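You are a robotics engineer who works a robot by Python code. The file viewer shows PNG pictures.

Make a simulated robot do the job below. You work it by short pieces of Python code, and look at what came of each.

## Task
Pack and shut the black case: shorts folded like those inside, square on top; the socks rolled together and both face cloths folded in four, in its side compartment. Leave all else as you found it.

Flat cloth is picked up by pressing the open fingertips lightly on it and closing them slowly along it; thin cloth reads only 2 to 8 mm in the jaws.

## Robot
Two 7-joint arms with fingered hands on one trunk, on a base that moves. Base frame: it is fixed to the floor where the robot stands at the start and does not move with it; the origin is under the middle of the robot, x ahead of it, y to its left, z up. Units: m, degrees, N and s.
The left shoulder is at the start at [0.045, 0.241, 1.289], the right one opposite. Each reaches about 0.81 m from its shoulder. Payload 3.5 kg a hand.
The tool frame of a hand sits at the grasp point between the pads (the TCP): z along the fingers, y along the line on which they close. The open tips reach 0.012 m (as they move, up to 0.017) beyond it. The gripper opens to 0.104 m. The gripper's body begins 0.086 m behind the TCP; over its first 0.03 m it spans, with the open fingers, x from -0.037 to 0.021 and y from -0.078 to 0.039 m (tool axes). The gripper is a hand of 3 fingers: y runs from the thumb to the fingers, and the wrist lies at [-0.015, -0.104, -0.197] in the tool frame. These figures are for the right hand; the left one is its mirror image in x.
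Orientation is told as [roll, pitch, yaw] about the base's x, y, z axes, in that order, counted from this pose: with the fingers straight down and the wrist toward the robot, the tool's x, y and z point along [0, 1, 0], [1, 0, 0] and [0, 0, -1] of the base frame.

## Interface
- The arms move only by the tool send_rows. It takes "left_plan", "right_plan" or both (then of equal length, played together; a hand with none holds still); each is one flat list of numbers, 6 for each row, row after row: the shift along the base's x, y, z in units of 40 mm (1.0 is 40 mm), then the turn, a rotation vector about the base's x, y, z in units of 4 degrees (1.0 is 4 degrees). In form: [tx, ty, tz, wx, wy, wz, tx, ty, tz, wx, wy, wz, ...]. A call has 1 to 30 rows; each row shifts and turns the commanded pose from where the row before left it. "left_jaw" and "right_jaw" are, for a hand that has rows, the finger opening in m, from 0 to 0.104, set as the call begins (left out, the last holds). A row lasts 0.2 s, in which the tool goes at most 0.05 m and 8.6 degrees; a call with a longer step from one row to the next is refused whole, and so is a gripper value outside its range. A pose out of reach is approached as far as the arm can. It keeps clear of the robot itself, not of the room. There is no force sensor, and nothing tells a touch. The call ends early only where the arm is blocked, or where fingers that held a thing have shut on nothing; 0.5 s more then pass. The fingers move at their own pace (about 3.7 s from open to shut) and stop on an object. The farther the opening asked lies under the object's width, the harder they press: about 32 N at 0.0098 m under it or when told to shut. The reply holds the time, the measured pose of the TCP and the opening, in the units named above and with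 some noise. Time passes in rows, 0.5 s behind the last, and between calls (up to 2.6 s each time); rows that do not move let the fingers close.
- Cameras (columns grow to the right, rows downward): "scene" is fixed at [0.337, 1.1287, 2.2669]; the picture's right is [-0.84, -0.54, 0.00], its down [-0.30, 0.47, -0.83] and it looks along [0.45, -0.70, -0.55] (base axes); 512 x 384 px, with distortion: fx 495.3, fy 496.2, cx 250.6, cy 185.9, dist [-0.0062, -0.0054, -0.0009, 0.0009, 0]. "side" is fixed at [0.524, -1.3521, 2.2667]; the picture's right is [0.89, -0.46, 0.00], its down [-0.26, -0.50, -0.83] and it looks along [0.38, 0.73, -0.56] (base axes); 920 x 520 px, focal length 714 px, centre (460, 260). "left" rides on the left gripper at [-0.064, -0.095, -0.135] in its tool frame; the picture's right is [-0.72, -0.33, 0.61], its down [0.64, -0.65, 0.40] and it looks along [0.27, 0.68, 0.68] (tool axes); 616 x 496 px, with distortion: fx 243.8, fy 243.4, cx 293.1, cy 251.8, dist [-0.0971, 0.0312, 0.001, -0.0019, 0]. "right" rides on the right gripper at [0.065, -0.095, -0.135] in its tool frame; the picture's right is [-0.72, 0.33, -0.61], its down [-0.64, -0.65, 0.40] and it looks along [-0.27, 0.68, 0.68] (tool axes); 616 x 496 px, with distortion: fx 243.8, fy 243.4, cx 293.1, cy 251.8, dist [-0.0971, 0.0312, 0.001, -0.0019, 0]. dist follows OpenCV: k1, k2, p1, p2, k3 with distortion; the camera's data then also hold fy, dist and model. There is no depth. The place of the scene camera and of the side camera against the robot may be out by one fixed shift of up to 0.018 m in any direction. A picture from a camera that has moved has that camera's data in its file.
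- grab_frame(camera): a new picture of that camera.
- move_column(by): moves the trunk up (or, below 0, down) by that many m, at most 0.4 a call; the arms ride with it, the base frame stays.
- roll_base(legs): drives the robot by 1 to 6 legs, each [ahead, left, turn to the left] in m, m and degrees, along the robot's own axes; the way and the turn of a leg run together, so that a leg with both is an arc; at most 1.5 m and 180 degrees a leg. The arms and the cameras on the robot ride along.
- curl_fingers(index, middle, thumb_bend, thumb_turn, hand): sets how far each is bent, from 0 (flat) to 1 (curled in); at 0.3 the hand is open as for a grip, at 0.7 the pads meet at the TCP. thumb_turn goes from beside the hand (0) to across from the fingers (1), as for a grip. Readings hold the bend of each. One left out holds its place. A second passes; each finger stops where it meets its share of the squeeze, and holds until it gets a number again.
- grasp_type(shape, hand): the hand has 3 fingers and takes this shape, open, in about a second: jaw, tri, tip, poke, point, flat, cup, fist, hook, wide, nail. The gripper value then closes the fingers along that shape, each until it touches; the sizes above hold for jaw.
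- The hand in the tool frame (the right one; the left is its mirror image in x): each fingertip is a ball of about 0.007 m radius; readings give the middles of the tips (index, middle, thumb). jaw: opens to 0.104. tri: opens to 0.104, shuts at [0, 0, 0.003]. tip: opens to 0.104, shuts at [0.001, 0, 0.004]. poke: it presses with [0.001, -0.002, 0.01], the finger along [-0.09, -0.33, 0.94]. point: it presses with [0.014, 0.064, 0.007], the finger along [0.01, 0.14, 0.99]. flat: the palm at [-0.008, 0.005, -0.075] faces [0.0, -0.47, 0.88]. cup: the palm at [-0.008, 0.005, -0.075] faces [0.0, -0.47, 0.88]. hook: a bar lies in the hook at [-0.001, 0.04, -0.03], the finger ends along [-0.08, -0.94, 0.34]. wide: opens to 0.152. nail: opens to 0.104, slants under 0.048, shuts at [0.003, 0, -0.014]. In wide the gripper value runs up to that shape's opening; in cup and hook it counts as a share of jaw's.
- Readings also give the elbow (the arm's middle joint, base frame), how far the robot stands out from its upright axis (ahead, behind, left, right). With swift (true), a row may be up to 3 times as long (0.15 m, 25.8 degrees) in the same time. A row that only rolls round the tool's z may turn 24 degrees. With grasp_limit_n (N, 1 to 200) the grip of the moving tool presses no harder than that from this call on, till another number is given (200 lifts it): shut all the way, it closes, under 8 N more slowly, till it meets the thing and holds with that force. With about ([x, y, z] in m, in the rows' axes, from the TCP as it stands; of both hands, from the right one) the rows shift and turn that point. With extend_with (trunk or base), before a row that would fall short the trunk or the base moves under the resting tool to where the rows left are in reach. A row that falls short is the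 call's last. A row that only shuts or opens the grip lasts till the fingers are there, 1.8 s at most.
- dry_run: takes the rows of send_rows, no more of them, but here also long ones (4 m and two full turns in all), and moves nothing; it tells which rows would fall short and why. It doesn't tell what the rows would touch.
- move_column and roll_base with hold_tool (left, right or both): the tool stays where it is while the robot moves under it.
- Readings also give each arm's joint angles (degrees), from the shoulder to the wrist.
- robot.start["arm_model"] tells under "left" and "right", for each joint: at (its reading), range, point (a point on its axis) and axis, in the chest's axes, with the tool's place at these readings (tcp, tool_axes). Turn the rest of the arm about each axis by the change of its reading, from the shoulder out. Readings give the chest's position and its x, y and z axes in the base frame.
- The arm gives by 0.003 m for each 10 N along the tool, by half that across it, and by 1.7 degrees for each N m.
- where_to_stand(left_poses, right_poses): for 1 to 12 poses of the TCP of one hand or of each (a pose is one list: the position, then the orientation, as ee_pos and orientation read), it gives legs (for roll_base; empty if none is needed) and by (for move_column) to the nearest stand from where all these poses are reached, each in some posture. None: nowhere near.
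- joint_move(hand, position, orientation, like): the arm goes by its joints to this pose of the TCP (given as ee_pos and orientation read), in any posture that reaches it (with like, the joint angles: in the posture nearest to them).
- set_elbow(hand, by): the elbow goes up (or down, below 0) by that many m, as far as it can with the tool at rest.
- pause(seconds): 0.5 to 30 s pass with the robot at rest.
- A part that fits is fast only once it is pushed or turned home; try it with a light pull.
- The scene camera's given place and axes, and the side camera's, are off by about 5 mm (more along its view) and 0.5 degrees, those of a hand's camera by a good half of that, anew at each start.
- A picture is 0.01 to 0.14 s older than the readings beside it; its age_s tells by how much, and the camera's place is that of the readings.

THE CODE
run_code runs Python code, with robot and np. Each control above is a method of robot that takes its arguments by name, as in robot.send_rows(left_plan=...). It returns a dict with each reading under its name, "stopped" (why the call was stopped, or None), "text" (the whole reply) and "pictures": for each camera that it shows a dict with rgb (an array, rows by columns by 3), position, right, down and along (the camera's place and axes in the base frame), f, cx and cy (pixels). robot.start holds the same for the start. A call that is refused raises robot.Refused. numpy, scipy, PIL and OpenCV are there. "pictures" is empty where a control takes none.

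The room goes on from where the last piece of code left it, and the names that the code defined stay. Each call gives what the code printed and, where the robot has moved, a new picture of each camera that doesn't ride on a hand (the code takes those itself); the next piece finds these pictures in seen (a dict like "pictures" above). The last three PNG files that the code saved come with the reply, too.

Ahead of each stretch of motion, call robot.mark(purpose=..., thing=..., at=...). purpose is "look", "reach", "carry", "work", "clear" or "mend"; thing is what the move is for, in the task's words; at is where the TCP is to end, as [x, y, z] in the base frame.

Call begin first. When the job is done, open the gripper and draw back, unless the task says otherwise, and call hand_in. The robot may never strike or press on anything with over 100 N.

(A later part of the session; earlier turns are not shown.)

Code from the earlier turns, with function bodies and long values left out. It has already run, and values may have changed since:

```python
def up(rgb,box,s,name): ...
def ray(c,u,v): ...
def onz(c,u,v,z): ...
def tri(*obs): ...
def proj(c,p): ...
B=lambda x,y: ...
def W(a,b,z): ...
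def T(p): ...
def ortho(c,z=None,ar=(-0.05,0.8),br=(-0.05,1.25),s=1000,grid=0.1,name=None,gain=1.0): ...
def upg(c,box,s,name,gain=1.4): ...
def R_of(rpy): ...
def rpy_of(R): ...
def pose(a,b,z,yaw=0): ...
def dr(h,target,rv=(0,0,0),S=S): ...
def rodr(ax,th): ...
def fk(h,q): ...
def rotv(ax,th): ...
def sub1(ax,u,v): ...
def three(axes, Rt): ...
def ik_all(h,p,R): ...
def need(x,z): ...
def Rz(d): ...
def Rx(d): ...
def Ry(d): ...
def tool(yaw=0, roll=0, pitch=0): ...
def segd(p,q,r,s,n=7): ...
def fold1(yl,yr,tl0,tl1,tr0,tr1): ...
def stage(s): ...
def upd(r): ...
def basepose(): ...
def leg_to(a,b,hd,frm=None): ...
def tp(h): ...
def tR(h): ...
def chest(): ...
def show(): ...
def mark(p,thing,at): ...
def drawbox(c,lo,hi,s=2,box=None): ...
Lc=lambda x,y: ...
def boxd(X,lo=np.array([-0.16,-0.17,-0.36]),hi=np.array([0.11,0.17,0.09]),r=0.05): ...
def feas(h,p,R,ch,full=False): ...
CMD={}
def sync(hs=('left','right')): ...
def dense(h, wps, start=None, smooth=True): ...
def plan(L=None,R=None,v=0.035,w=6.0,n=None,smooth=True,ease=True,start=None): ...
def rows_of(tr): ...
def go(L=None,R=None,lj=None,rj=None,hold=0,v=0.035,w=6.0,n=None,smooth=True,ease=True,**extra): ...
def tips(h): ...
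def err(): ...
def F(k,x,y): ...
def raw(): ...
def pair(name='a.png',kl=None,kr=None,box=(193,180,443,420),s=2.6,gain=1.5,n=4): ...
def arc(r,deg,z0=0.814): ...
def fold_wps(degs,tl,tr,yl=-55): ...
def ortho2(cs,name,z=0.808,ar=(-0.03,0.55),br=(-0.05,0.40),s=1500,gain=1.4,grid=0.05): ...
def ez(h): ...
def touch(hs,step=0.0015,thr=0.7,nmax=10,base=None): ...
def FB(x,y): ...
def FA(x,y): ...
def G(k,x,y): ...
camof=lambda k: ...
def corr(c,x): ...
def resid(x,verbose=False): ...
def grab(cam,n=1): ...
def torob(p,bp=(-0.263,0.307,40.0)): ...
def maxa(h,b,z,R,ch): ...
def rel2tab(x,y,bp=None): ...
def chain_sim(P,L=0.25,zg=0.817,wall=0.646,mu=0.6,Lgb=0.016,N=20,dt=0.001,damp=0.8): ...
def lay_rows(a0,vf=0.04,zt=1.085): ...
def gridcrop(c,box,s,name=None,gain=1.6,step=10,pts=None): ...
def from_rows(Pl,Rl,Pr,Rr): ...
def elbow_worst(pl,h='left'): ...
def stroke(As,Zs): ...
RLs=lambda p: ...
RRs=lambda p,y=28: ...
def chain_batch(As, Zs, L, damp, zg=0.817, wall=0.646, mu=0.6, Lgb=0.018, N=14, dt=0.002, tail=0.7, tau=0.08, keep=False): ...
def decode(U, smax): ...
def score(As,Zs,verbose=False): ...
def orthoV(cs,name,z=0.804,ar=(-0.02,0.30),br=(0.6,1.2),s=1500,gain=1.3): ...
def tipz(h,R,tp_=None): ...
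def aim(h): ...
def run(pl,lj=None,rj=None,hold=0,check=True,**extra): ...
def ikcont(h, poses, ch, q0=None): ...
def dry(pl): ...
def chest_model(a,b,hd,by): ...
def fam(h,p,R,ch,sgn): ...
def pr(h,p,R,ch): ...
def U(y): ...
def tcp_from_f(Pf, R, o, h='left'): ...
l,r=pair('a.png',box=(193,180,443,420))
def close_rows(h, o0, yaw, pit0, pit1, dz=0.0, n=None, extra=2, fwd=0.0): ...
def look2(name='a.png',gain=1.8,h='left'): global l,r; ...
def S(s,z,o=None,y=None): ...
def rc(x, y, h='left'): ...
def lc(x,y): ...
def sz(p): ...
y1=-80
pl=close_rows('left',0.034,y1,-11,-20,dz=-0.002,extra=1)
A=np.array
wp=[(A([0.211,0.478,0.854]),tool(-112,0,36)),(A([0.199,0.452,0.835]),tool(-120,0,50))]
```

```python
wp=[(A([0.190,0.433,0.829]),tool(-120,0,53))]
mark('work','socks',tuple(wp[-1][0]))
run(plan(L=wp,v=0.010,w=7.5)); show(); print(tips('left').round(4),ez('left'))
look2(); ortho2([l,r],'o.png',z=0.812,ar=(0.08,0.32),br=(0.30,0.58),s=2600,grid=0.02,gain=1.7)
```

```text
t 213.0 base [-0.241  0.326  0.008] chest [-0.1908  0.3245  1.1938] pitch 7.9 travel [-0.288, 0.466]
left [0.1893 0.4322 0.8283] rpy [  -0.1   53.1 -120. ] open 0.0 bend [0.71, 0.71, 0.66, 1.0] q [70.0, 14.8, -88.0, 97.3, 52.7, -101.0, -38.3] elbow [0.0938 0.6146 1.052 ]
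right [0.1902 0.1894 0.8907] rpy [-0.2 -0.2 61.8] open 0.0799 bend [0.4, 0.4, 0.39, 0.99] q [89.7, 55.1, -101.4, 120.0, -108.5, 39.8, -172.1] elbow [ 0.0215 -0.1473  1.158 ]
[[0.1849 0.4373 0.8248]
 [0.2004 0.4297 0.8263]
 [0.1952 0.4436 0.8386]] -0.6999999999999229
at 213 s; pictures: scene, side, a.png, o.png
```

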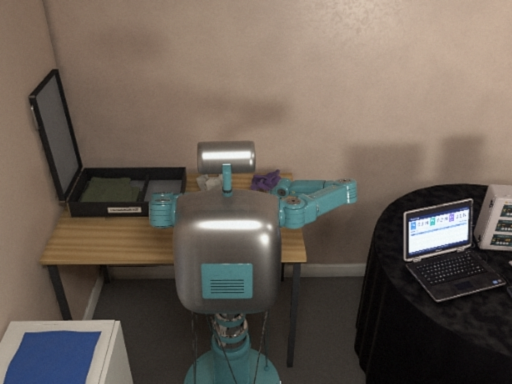

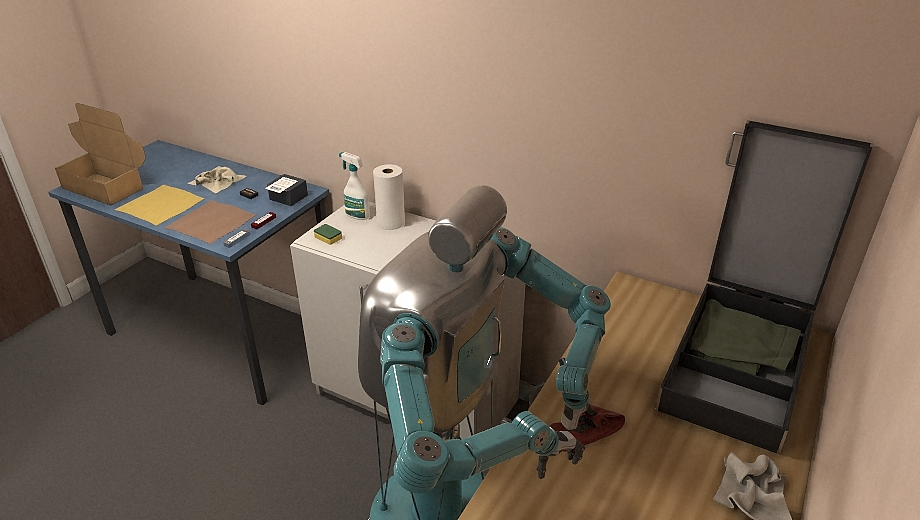

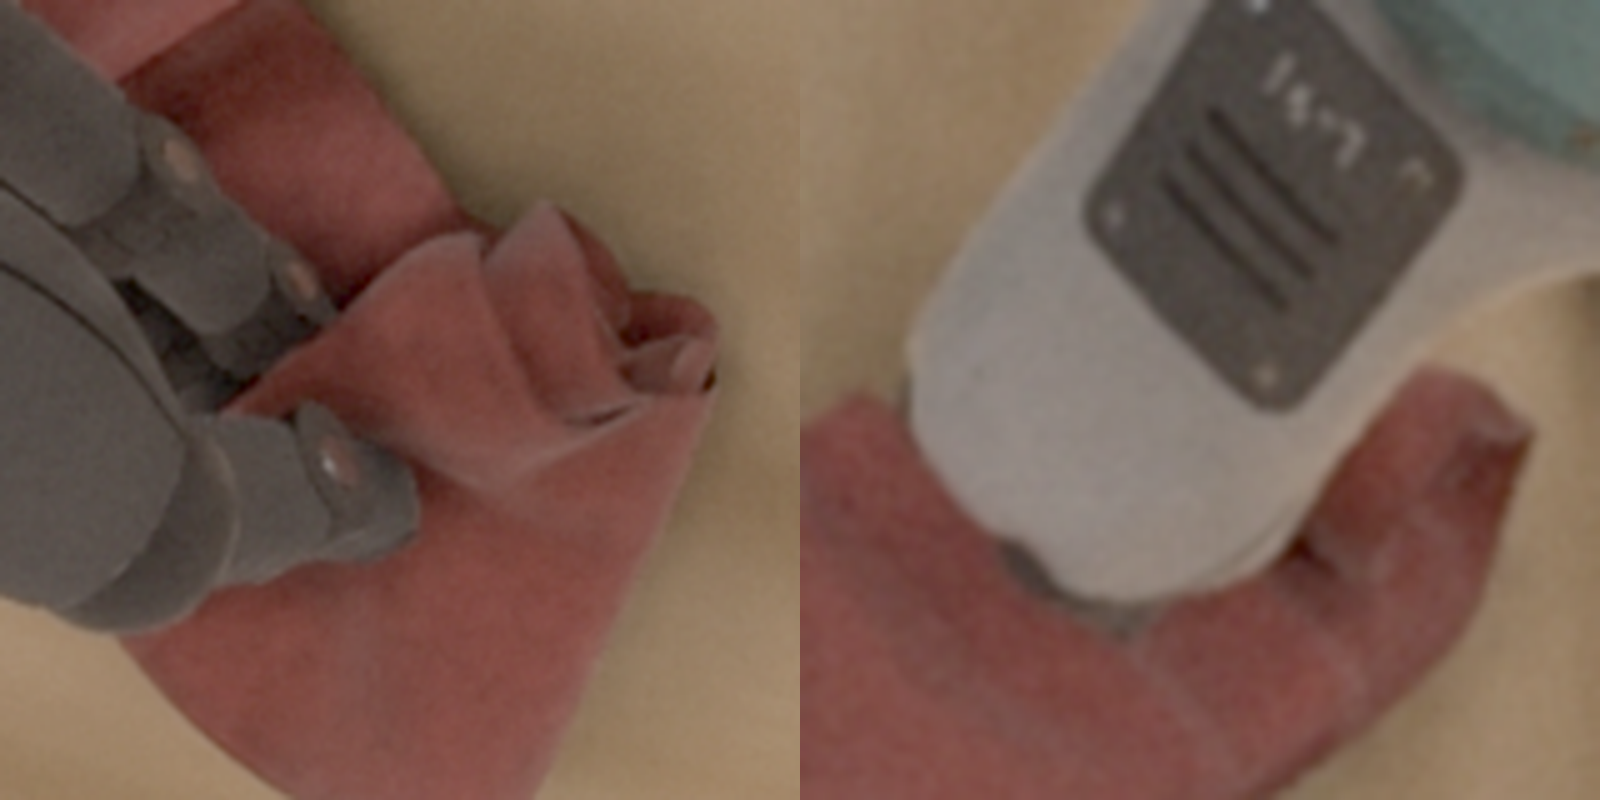

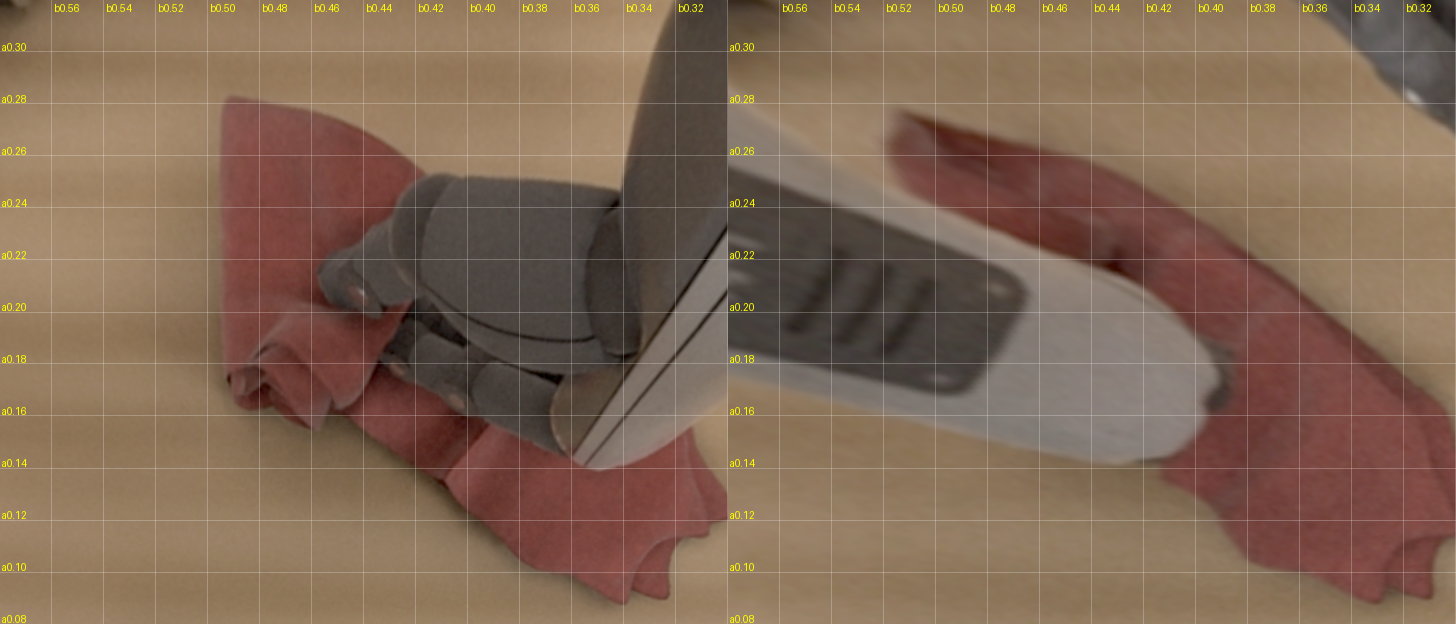

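```python
p0,R0c=CMD['left']; zt=R0c[:,2]; yt=R0c[:,1]
mark('clear','socks',(0.215,0.465,0.88))
P=[p0-yt*0.001,p0-yt*0.002,p0-yt*0.003-zt*0.002,p0-yt*0.003-zt*0.010,p0-yt*0.003-zt*0.022,p0-yt*0.004-zt*0.034]
run(from_rows(P,[R0c]*6,None,None),lj=0.028)
look2('b.png')
go(L=[(A([0.188,0.425,0.878]),tool(-113,0,28)),(A([0.212,0.465,0.878]),tool(-100,0,0))],lj=0.036,v=0.022,w=7.5); show()
look2(); ortho2([l,r],'o.png',z=0.812,ar=(0.08,0.32),br=(0.30,0.58),s=2600,grid=0.02,gain=1.7)
```

```text
left max step 0.012 0.0
t 218.2 base [-0.241  0.326  0.008] chest [-0.191   0.3244  1.1942] pitch 7.9 travel [-0.288, 0.466]
left [0.2111 0.4634 0.8775] rpy [  0.    0.2 -99.9] open 0.037 bend [0.56, 0.57, 0.55, 1.0] q [59.4, 40.5, -57.2, 96.0, 92.5, -76.3, -56.3] elbow [0.0302 0.7427 1.051 ]
right [0.1902 0.1893 0.8907] rpy [-0.2 -0.2 61.8] open 0.0799 bend [0.4, 0.4, 0.39, 0.99] q [89.6, 55.1, -101.4, 120.0, -108.5, 39.8, -172.1] elbow [ 0.0215 -0.1473  1.158 ]
at 218 s; pictures: scene, side, b.png, a.png, o.png
```

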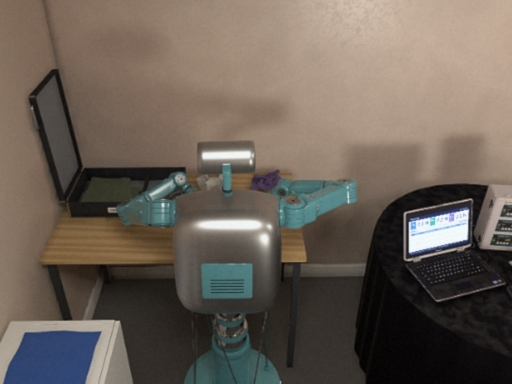

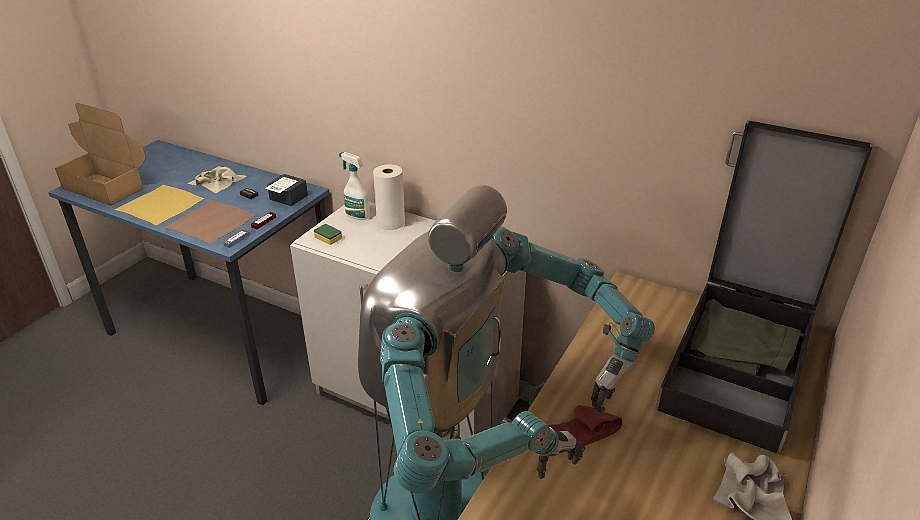

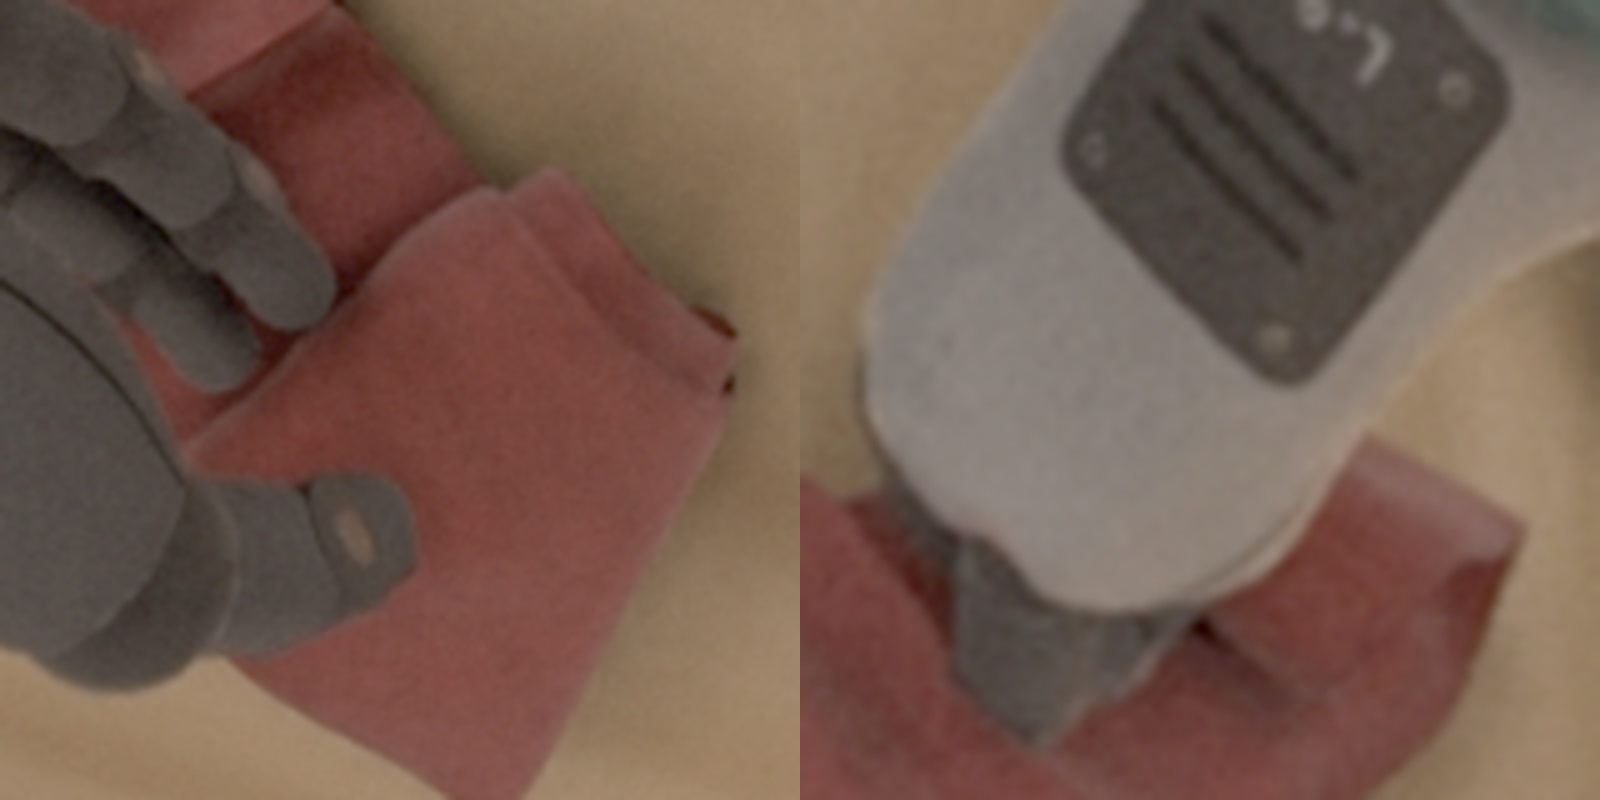

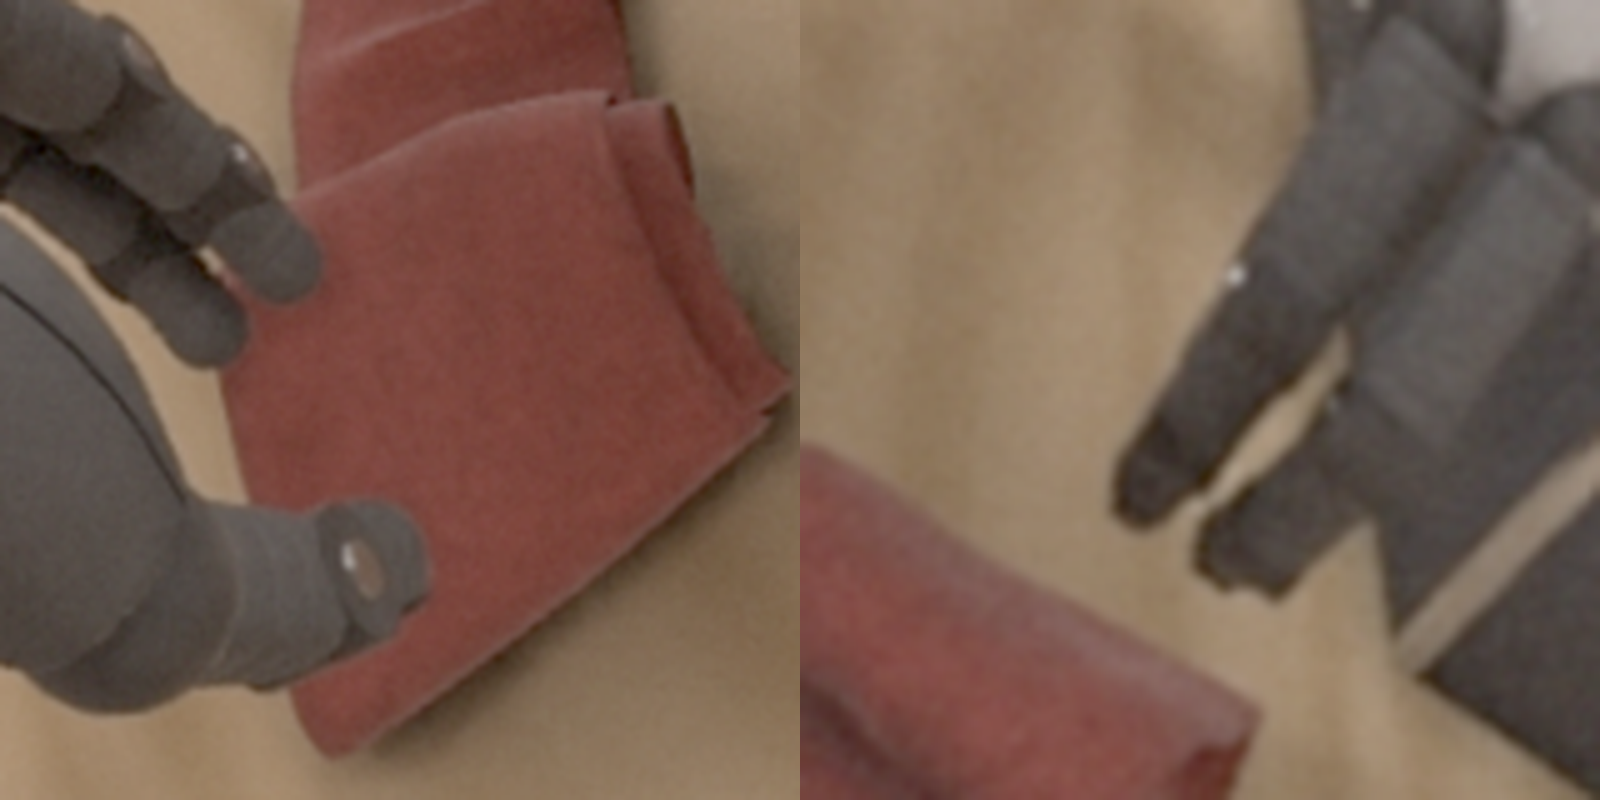

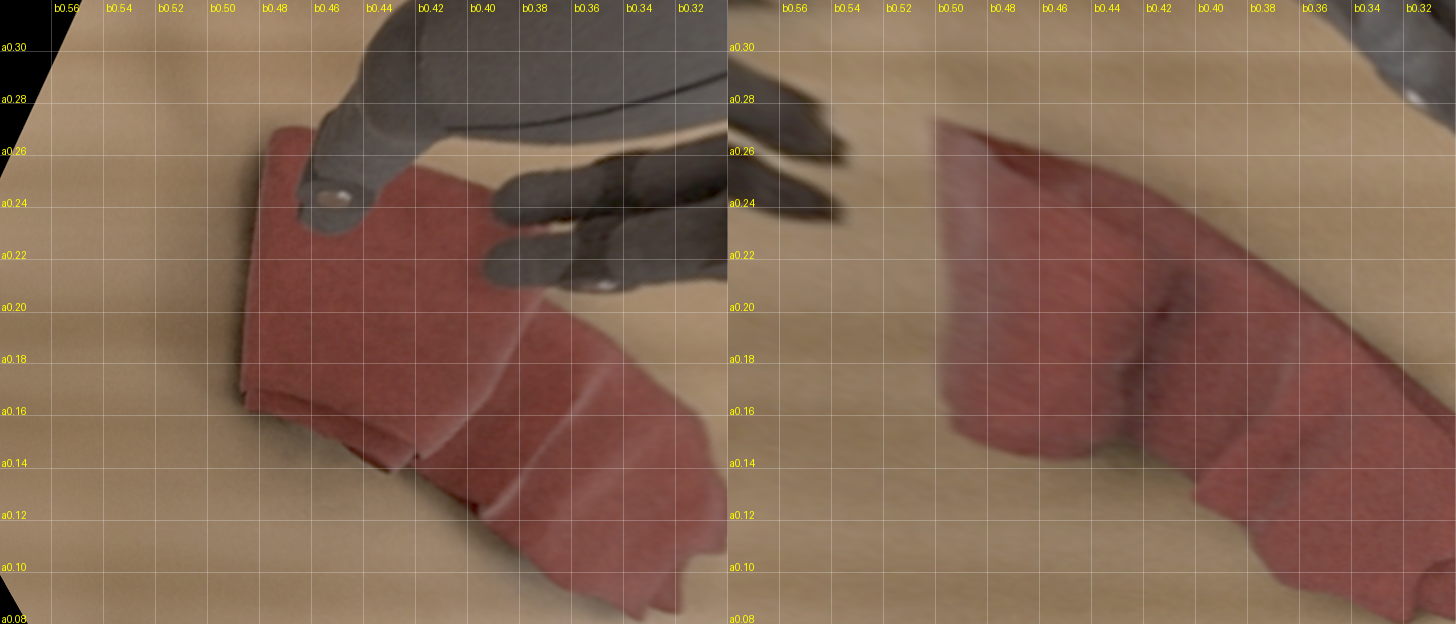

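```python
y1=-107; cuff=np.array([0.216,0.4825,0])
R1=tool(y1,0,-17); p1=tcp_from_f(S(0.040,0.8270),R1,0.042); print(p1)
mark('reach','socks',tuple(p1))
go(L=[(p1+[0.001,0.003,0.022],R1),(p1,R1)],lj=0.042,v=0.018)
show(); print(tips('left').round(4),ez('left'))
look2('b.png')
```

```text
[0.21   0.4716 0.8222]
t 219.7 base [-0.241  0.326  0.008] chest [-0.191   0.3244  1.1942] pitch 7.9 travel [-0.288, 0.466]
left [0.2089 0.4698 0.8218] rpy [  -0.1  -17.2 -106.9] open 0.0416 bend [0.54, 0.54, 0.55, 1.0] q [50.4, 36.5, -51.6, 76.1, 107.8, -78.9, -86.5] elbow [0.0148 0.7264 1.015 ]
right [0.1902 0.1893 0.8908] rpy [-0.2 -0.2 61.8] open 0.0799 bend [0.4, 0.4, 0.39, 0.99] q [89.6, 55.1, -101.4, 120.0, -108.5, 39.8, -172.1] elbow [ 0.0215 -0.1473  1.158 ]
[[0.1951 0.4449 0.8264]
 [0.2108 0.44   0.8267]
 [0.2162 0.4958 0.8108]] -0.3606589136340155
at 220 s; pictures: scene, side, b.png
```

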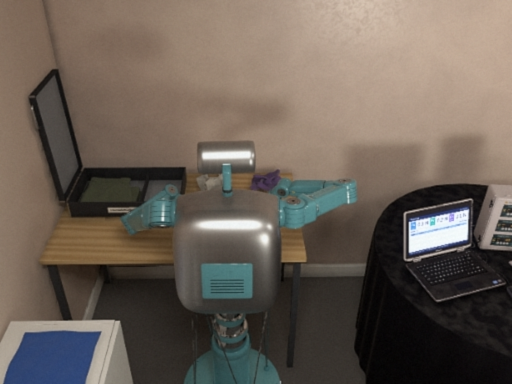

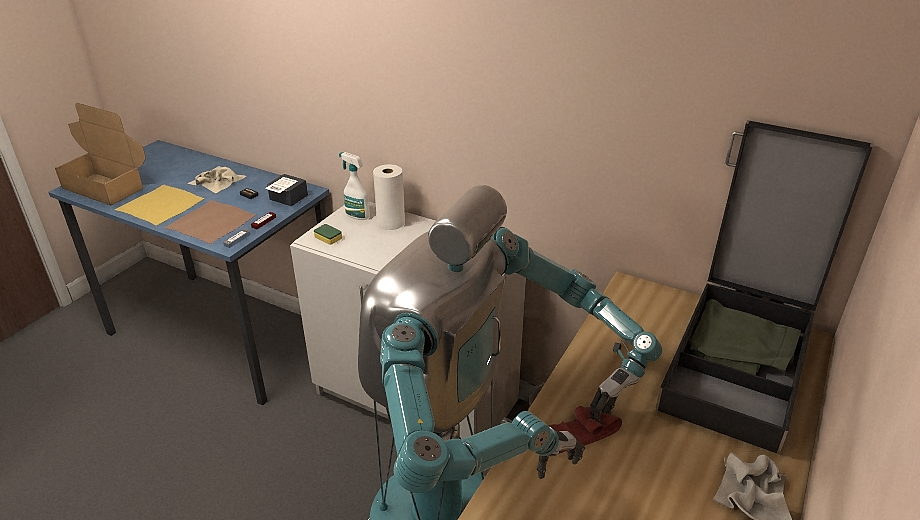

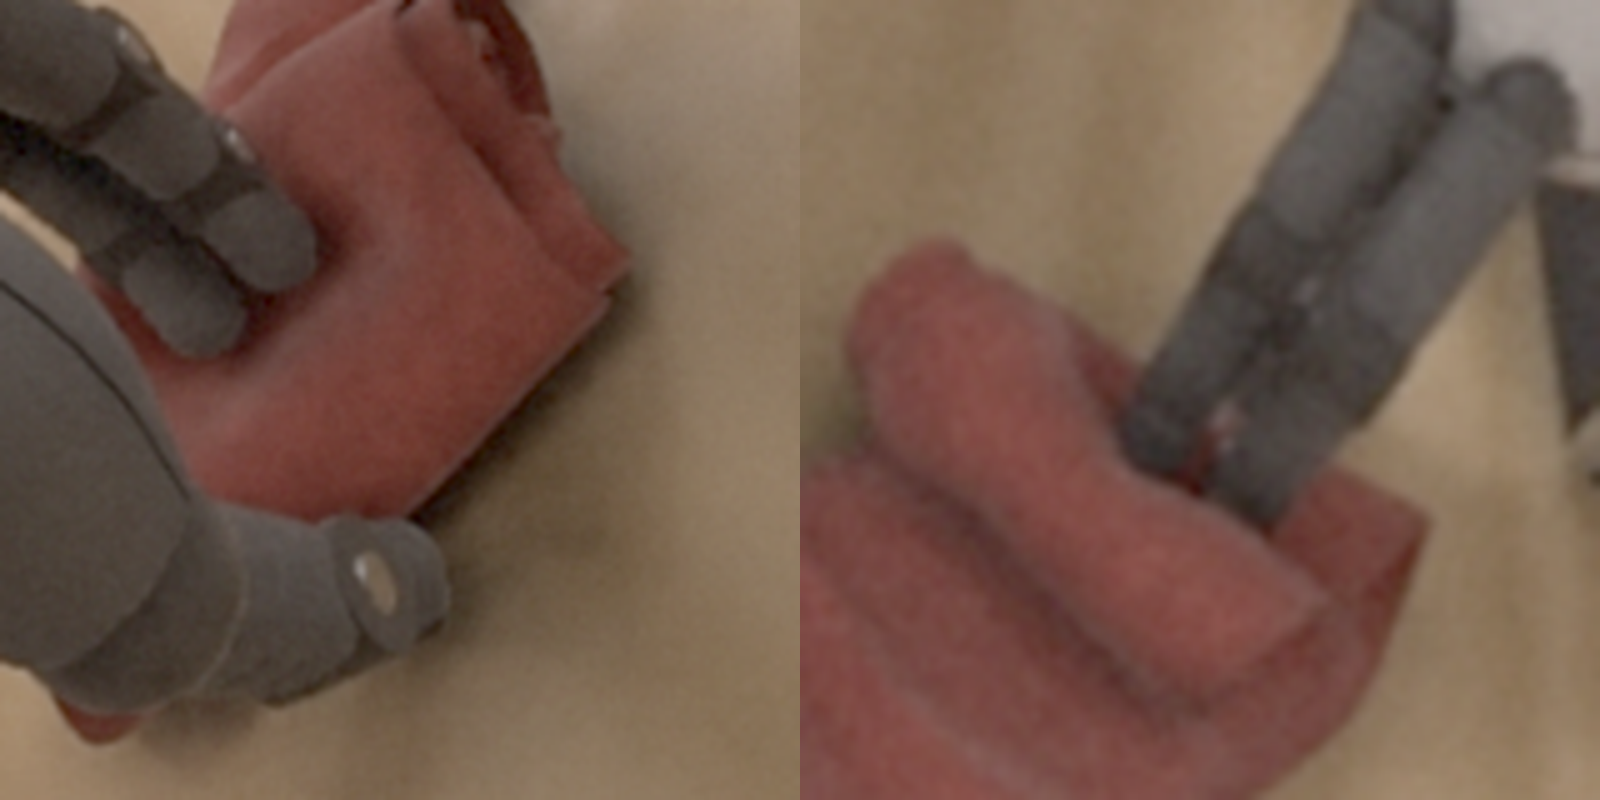

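```python
def close_rows(h,o0,yaw,pit0,pit1,dz=0.0,n=None,extra=2,fwd=0.0,o1=0.0):
    p0,R0_=CMD[h]; Pf=p0+R0_@np.array([0.0025 if h=='left' else -0.0025,o0/2+0.007,0.0035])
    n=n or int(np.ceil((o0-o1)/0.028/0.2)); P=[];Rs=[]
    for i in range(1,n+1+extra):
        f=min(1,i/n); R=tool(yaw,0,pit0+(pit1-pit0)*f)
        P.append(tcp_from_f(Pf+[0,0,dz*min(1,i/max(2,n/2))]+U(yaw)*fwd*f,R,o0+(o1-o0)*f,h)); Rs.append(R)
    return from_rows(P,Rs,None,None) if h=='left' else from_rows(None,None,P,Rs)
pl=close_rows('left',0.042,y1,-17,-25,dz=-0.004,extra=2,o1=0.012)
mark('work','socks',(0.165,0.38,0.838))
run(pl,lj=0.0); show(); print(tips('left').round(4),ez('left'))
look2('b.png')
```

```text
left max step 0.0028 1.3
t 221.9 base [-0.241  0.326  0.008] chest [-0.1912  0.3243  1.1943] pitch 7.9 travel [-0.288, 0.466]
left [0.2052 0.4557 0.8214] rpy [   0.2  -25.  -107.1] open 0.0 bend [0.66, 0.69, 0.7, 1.0] q [48.9, 34.7, -50.8, 71.5, 114.4, -79.4, -92.4] elbow [0.013 0.718 1.007]
right [0.19   0.1892 0.8908] rpy [-0.2 -0.2 61.8] open 0.0799 bend [0.4, 0.4, 0.39, 0.99] q [89.6, 55.1, -101.4, 119.9, -108.6, 39.7, -172.1] elbow [ 0.0215 -0.1473  1.158 ]
[[0.1964 0.4503 0.8199]
 [0.2131 0.4449 0.8205]
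 [0.208  0.466  0.811 ]] 0.7219601480008553
at 222 s; pictures: scene, side, b.png
```

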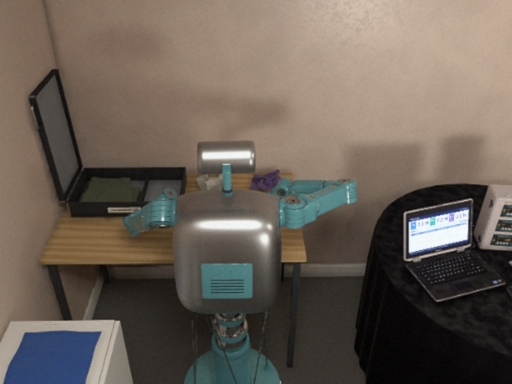

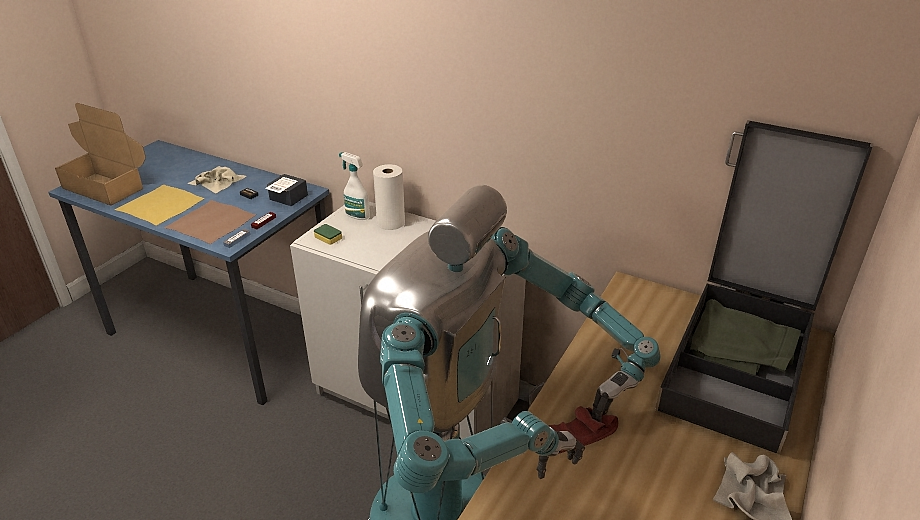

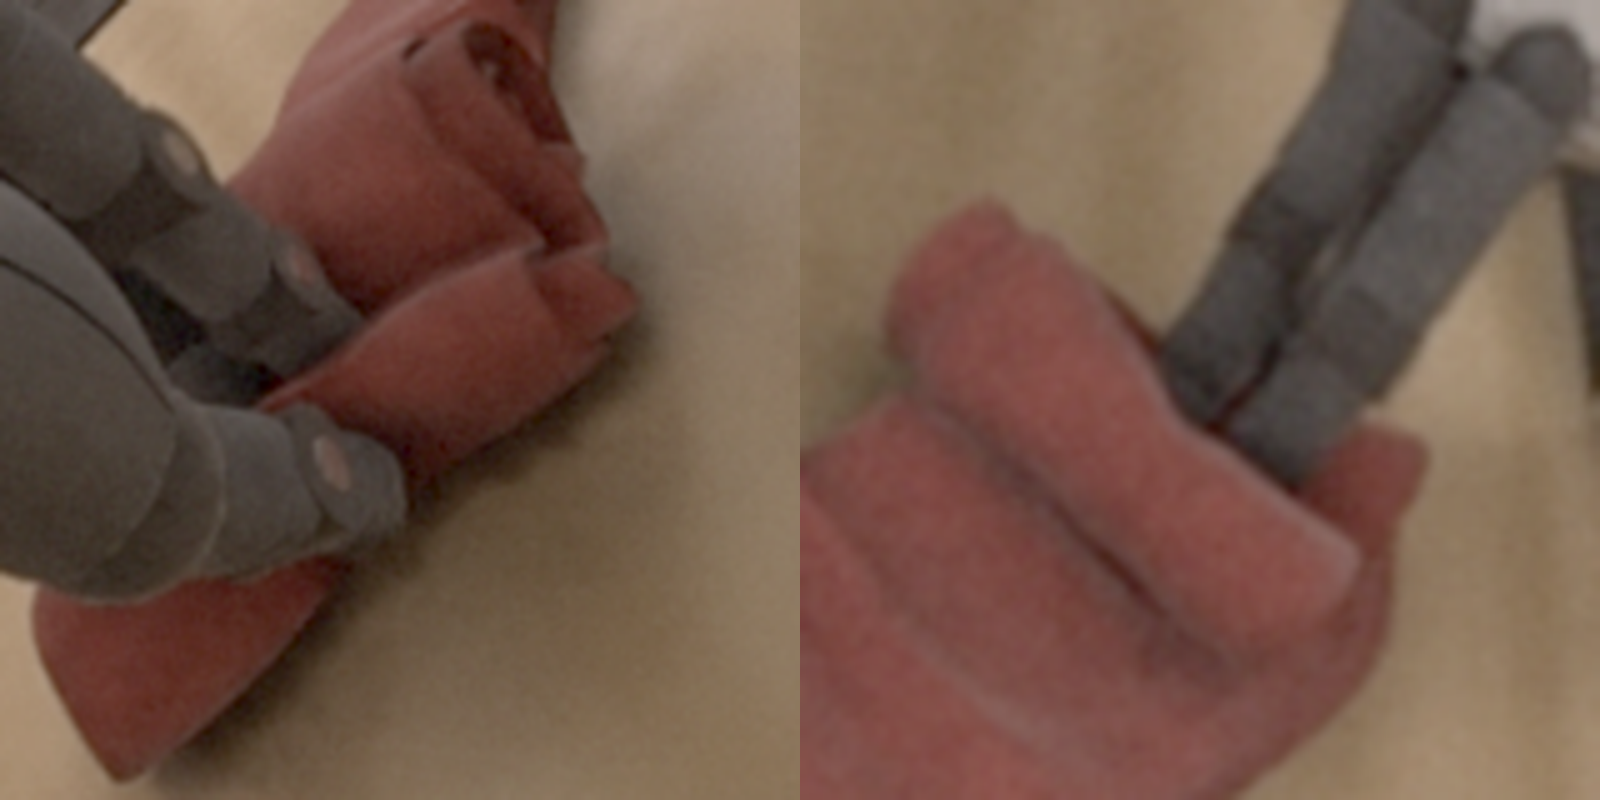

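```python
wp=[(A([0.204,0.454,0.844]),tool(-111,0,-8)),(A([0.194,0.436,0.861]),tool(-118,0,17))]
run(plan(L=wp,v=0.014,w=7.5)); show()
look2(); ortho2([l,r],'o.png',z=0.808,ar=(0.06,0.30),br=(0.26,0.54),s=2600,grid=0.02,gain=1.7)
```

```text
t 225.1 base [-0.241  0.326  0.008] chest [-0.1909  0.3243  1.1943] pitch 7.9 travel [-0.288, 0.466]
left [0.1937 0.4347 0.8603] rpy [  -0.2   17.1 -117.8] open 0.0 bend [0.7, 0.7, 0.7, 1.0] q [66.5, 30.2, -68.7, 97.6, 80.6, -86.3, -56.7] elbow [0.0674 0.6935 1.058 ]
right [0.1902 0.1894 0.8907] rpy [-0.2 -0.2 61.8] open 0.0799 bend [0.4, 0.4, 0.39, 0.99] q [89.6, 55.1, -101.4, 119.9, -108.6, 39.8, -172.1] elbow [ 0.0215 -0.1473  1.158 ]
at 225 s; pictures: scene, side, a.png, o.png
```

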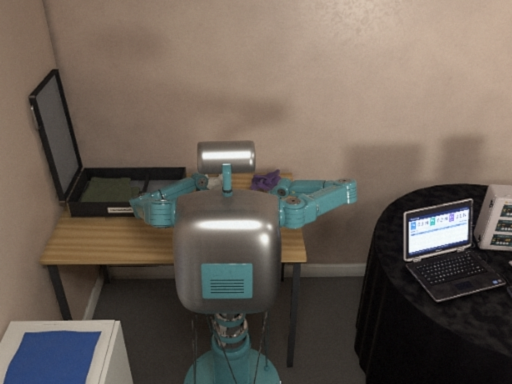

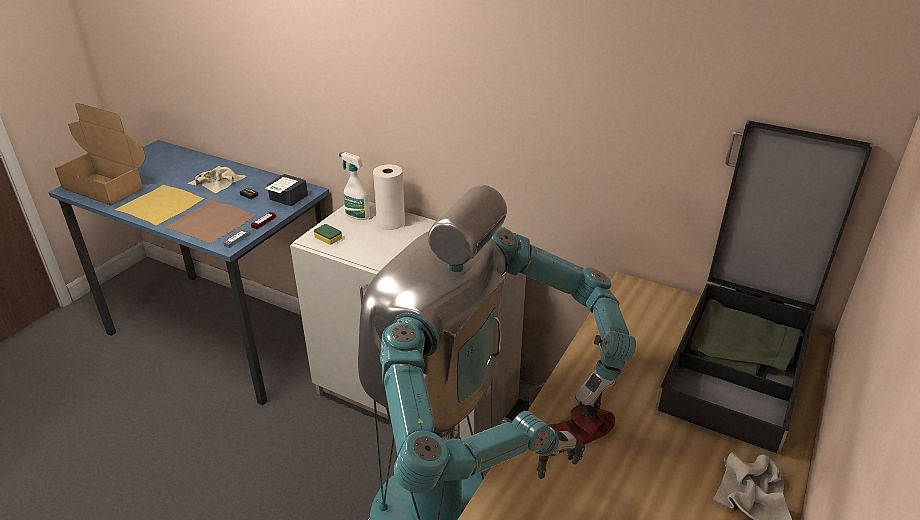

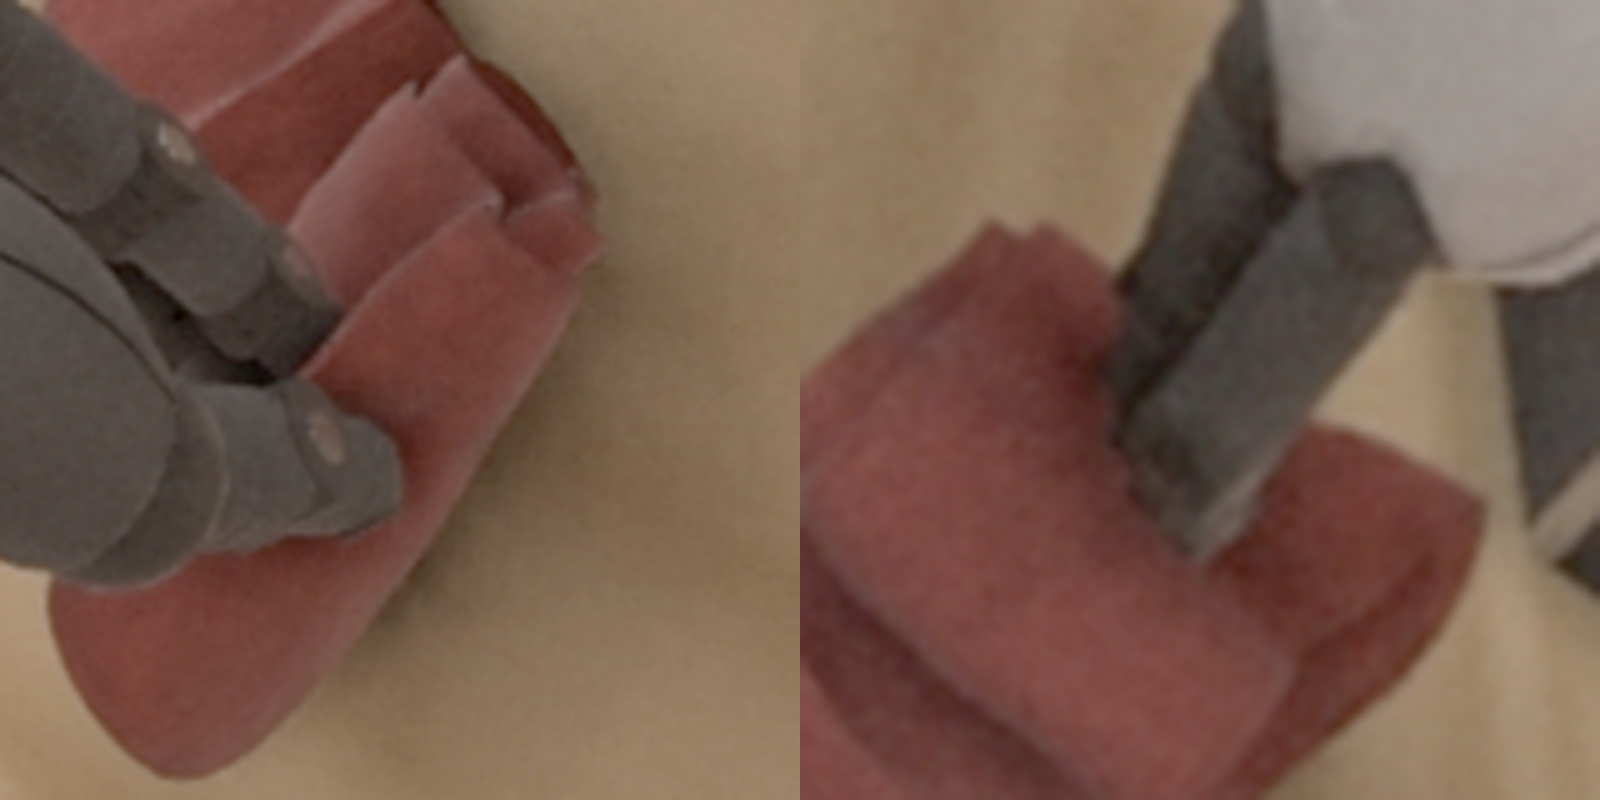

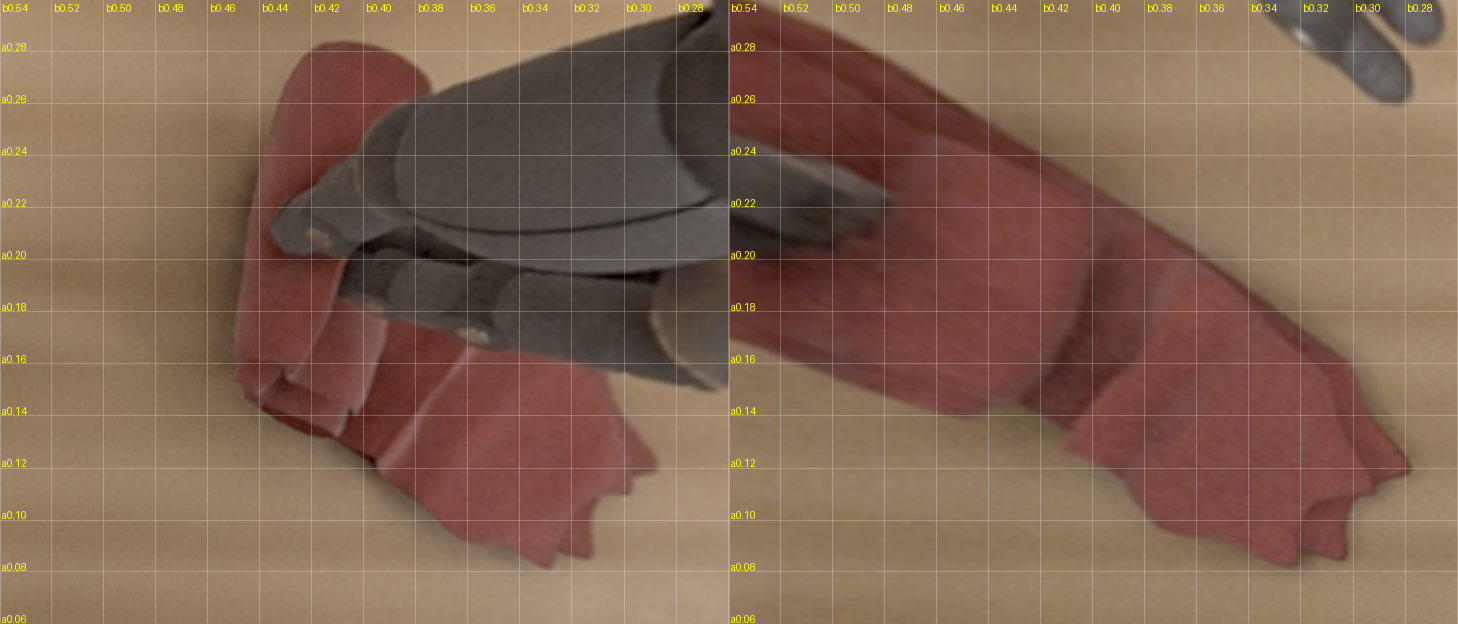

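```python
wp=[(A([0.179,0.409,0.859]),tool(-122,0,36)),(A([0.160,0.378,0.836]),tool(-125,0,52))]
mark('work','socks',tuple(wp[-1][0]))
run(plan(L=wp,v=0.013,w=7.5)); show(); print(tips('left').round(4),ez('left'))
look2(); ortho2([l,r],'o.png',z=0.812,ar=(0.04,0.28),br=(0.24,0.52),s=2600,grid=0.02,gain=1.7)
```

```text
t 227.2 base [-0.241  0.326  0.008] chest [-0.1909  0.3244  1.1943] pitch 7.9 travel [-0.288, 0.466]
left [0.1593 0.3762 0.8357] rpy [  -0.1   51.9 -125.1] open 0.0 bend [0.7, 0.71, 0.7, 1.0] q [71.0, 6.7, -90.7, 97.4, 54.6, -102.0, -34.9] elbow [0.0994 0.5717 1.054 ]
right [0.1902 0.1894 0.8907] rpy [-0.2 -0.2 61.8] open 0.0799 bend [0.4, 0.4, 0.39, 0.99] q [89.6, 55.1, -101.4, 119.9, -108.6, 39.8, -172.1] elbow [ 0.0215 -0.1473  1.158 ]
[[0.1545 0.3803 0.8302]
 [0.1704 0.3707 0.8306]
 [0.1658 0.3859 0.8426]] -0.300000000000078
at 228 s; pictures: scene, side, a.png, o.png
```

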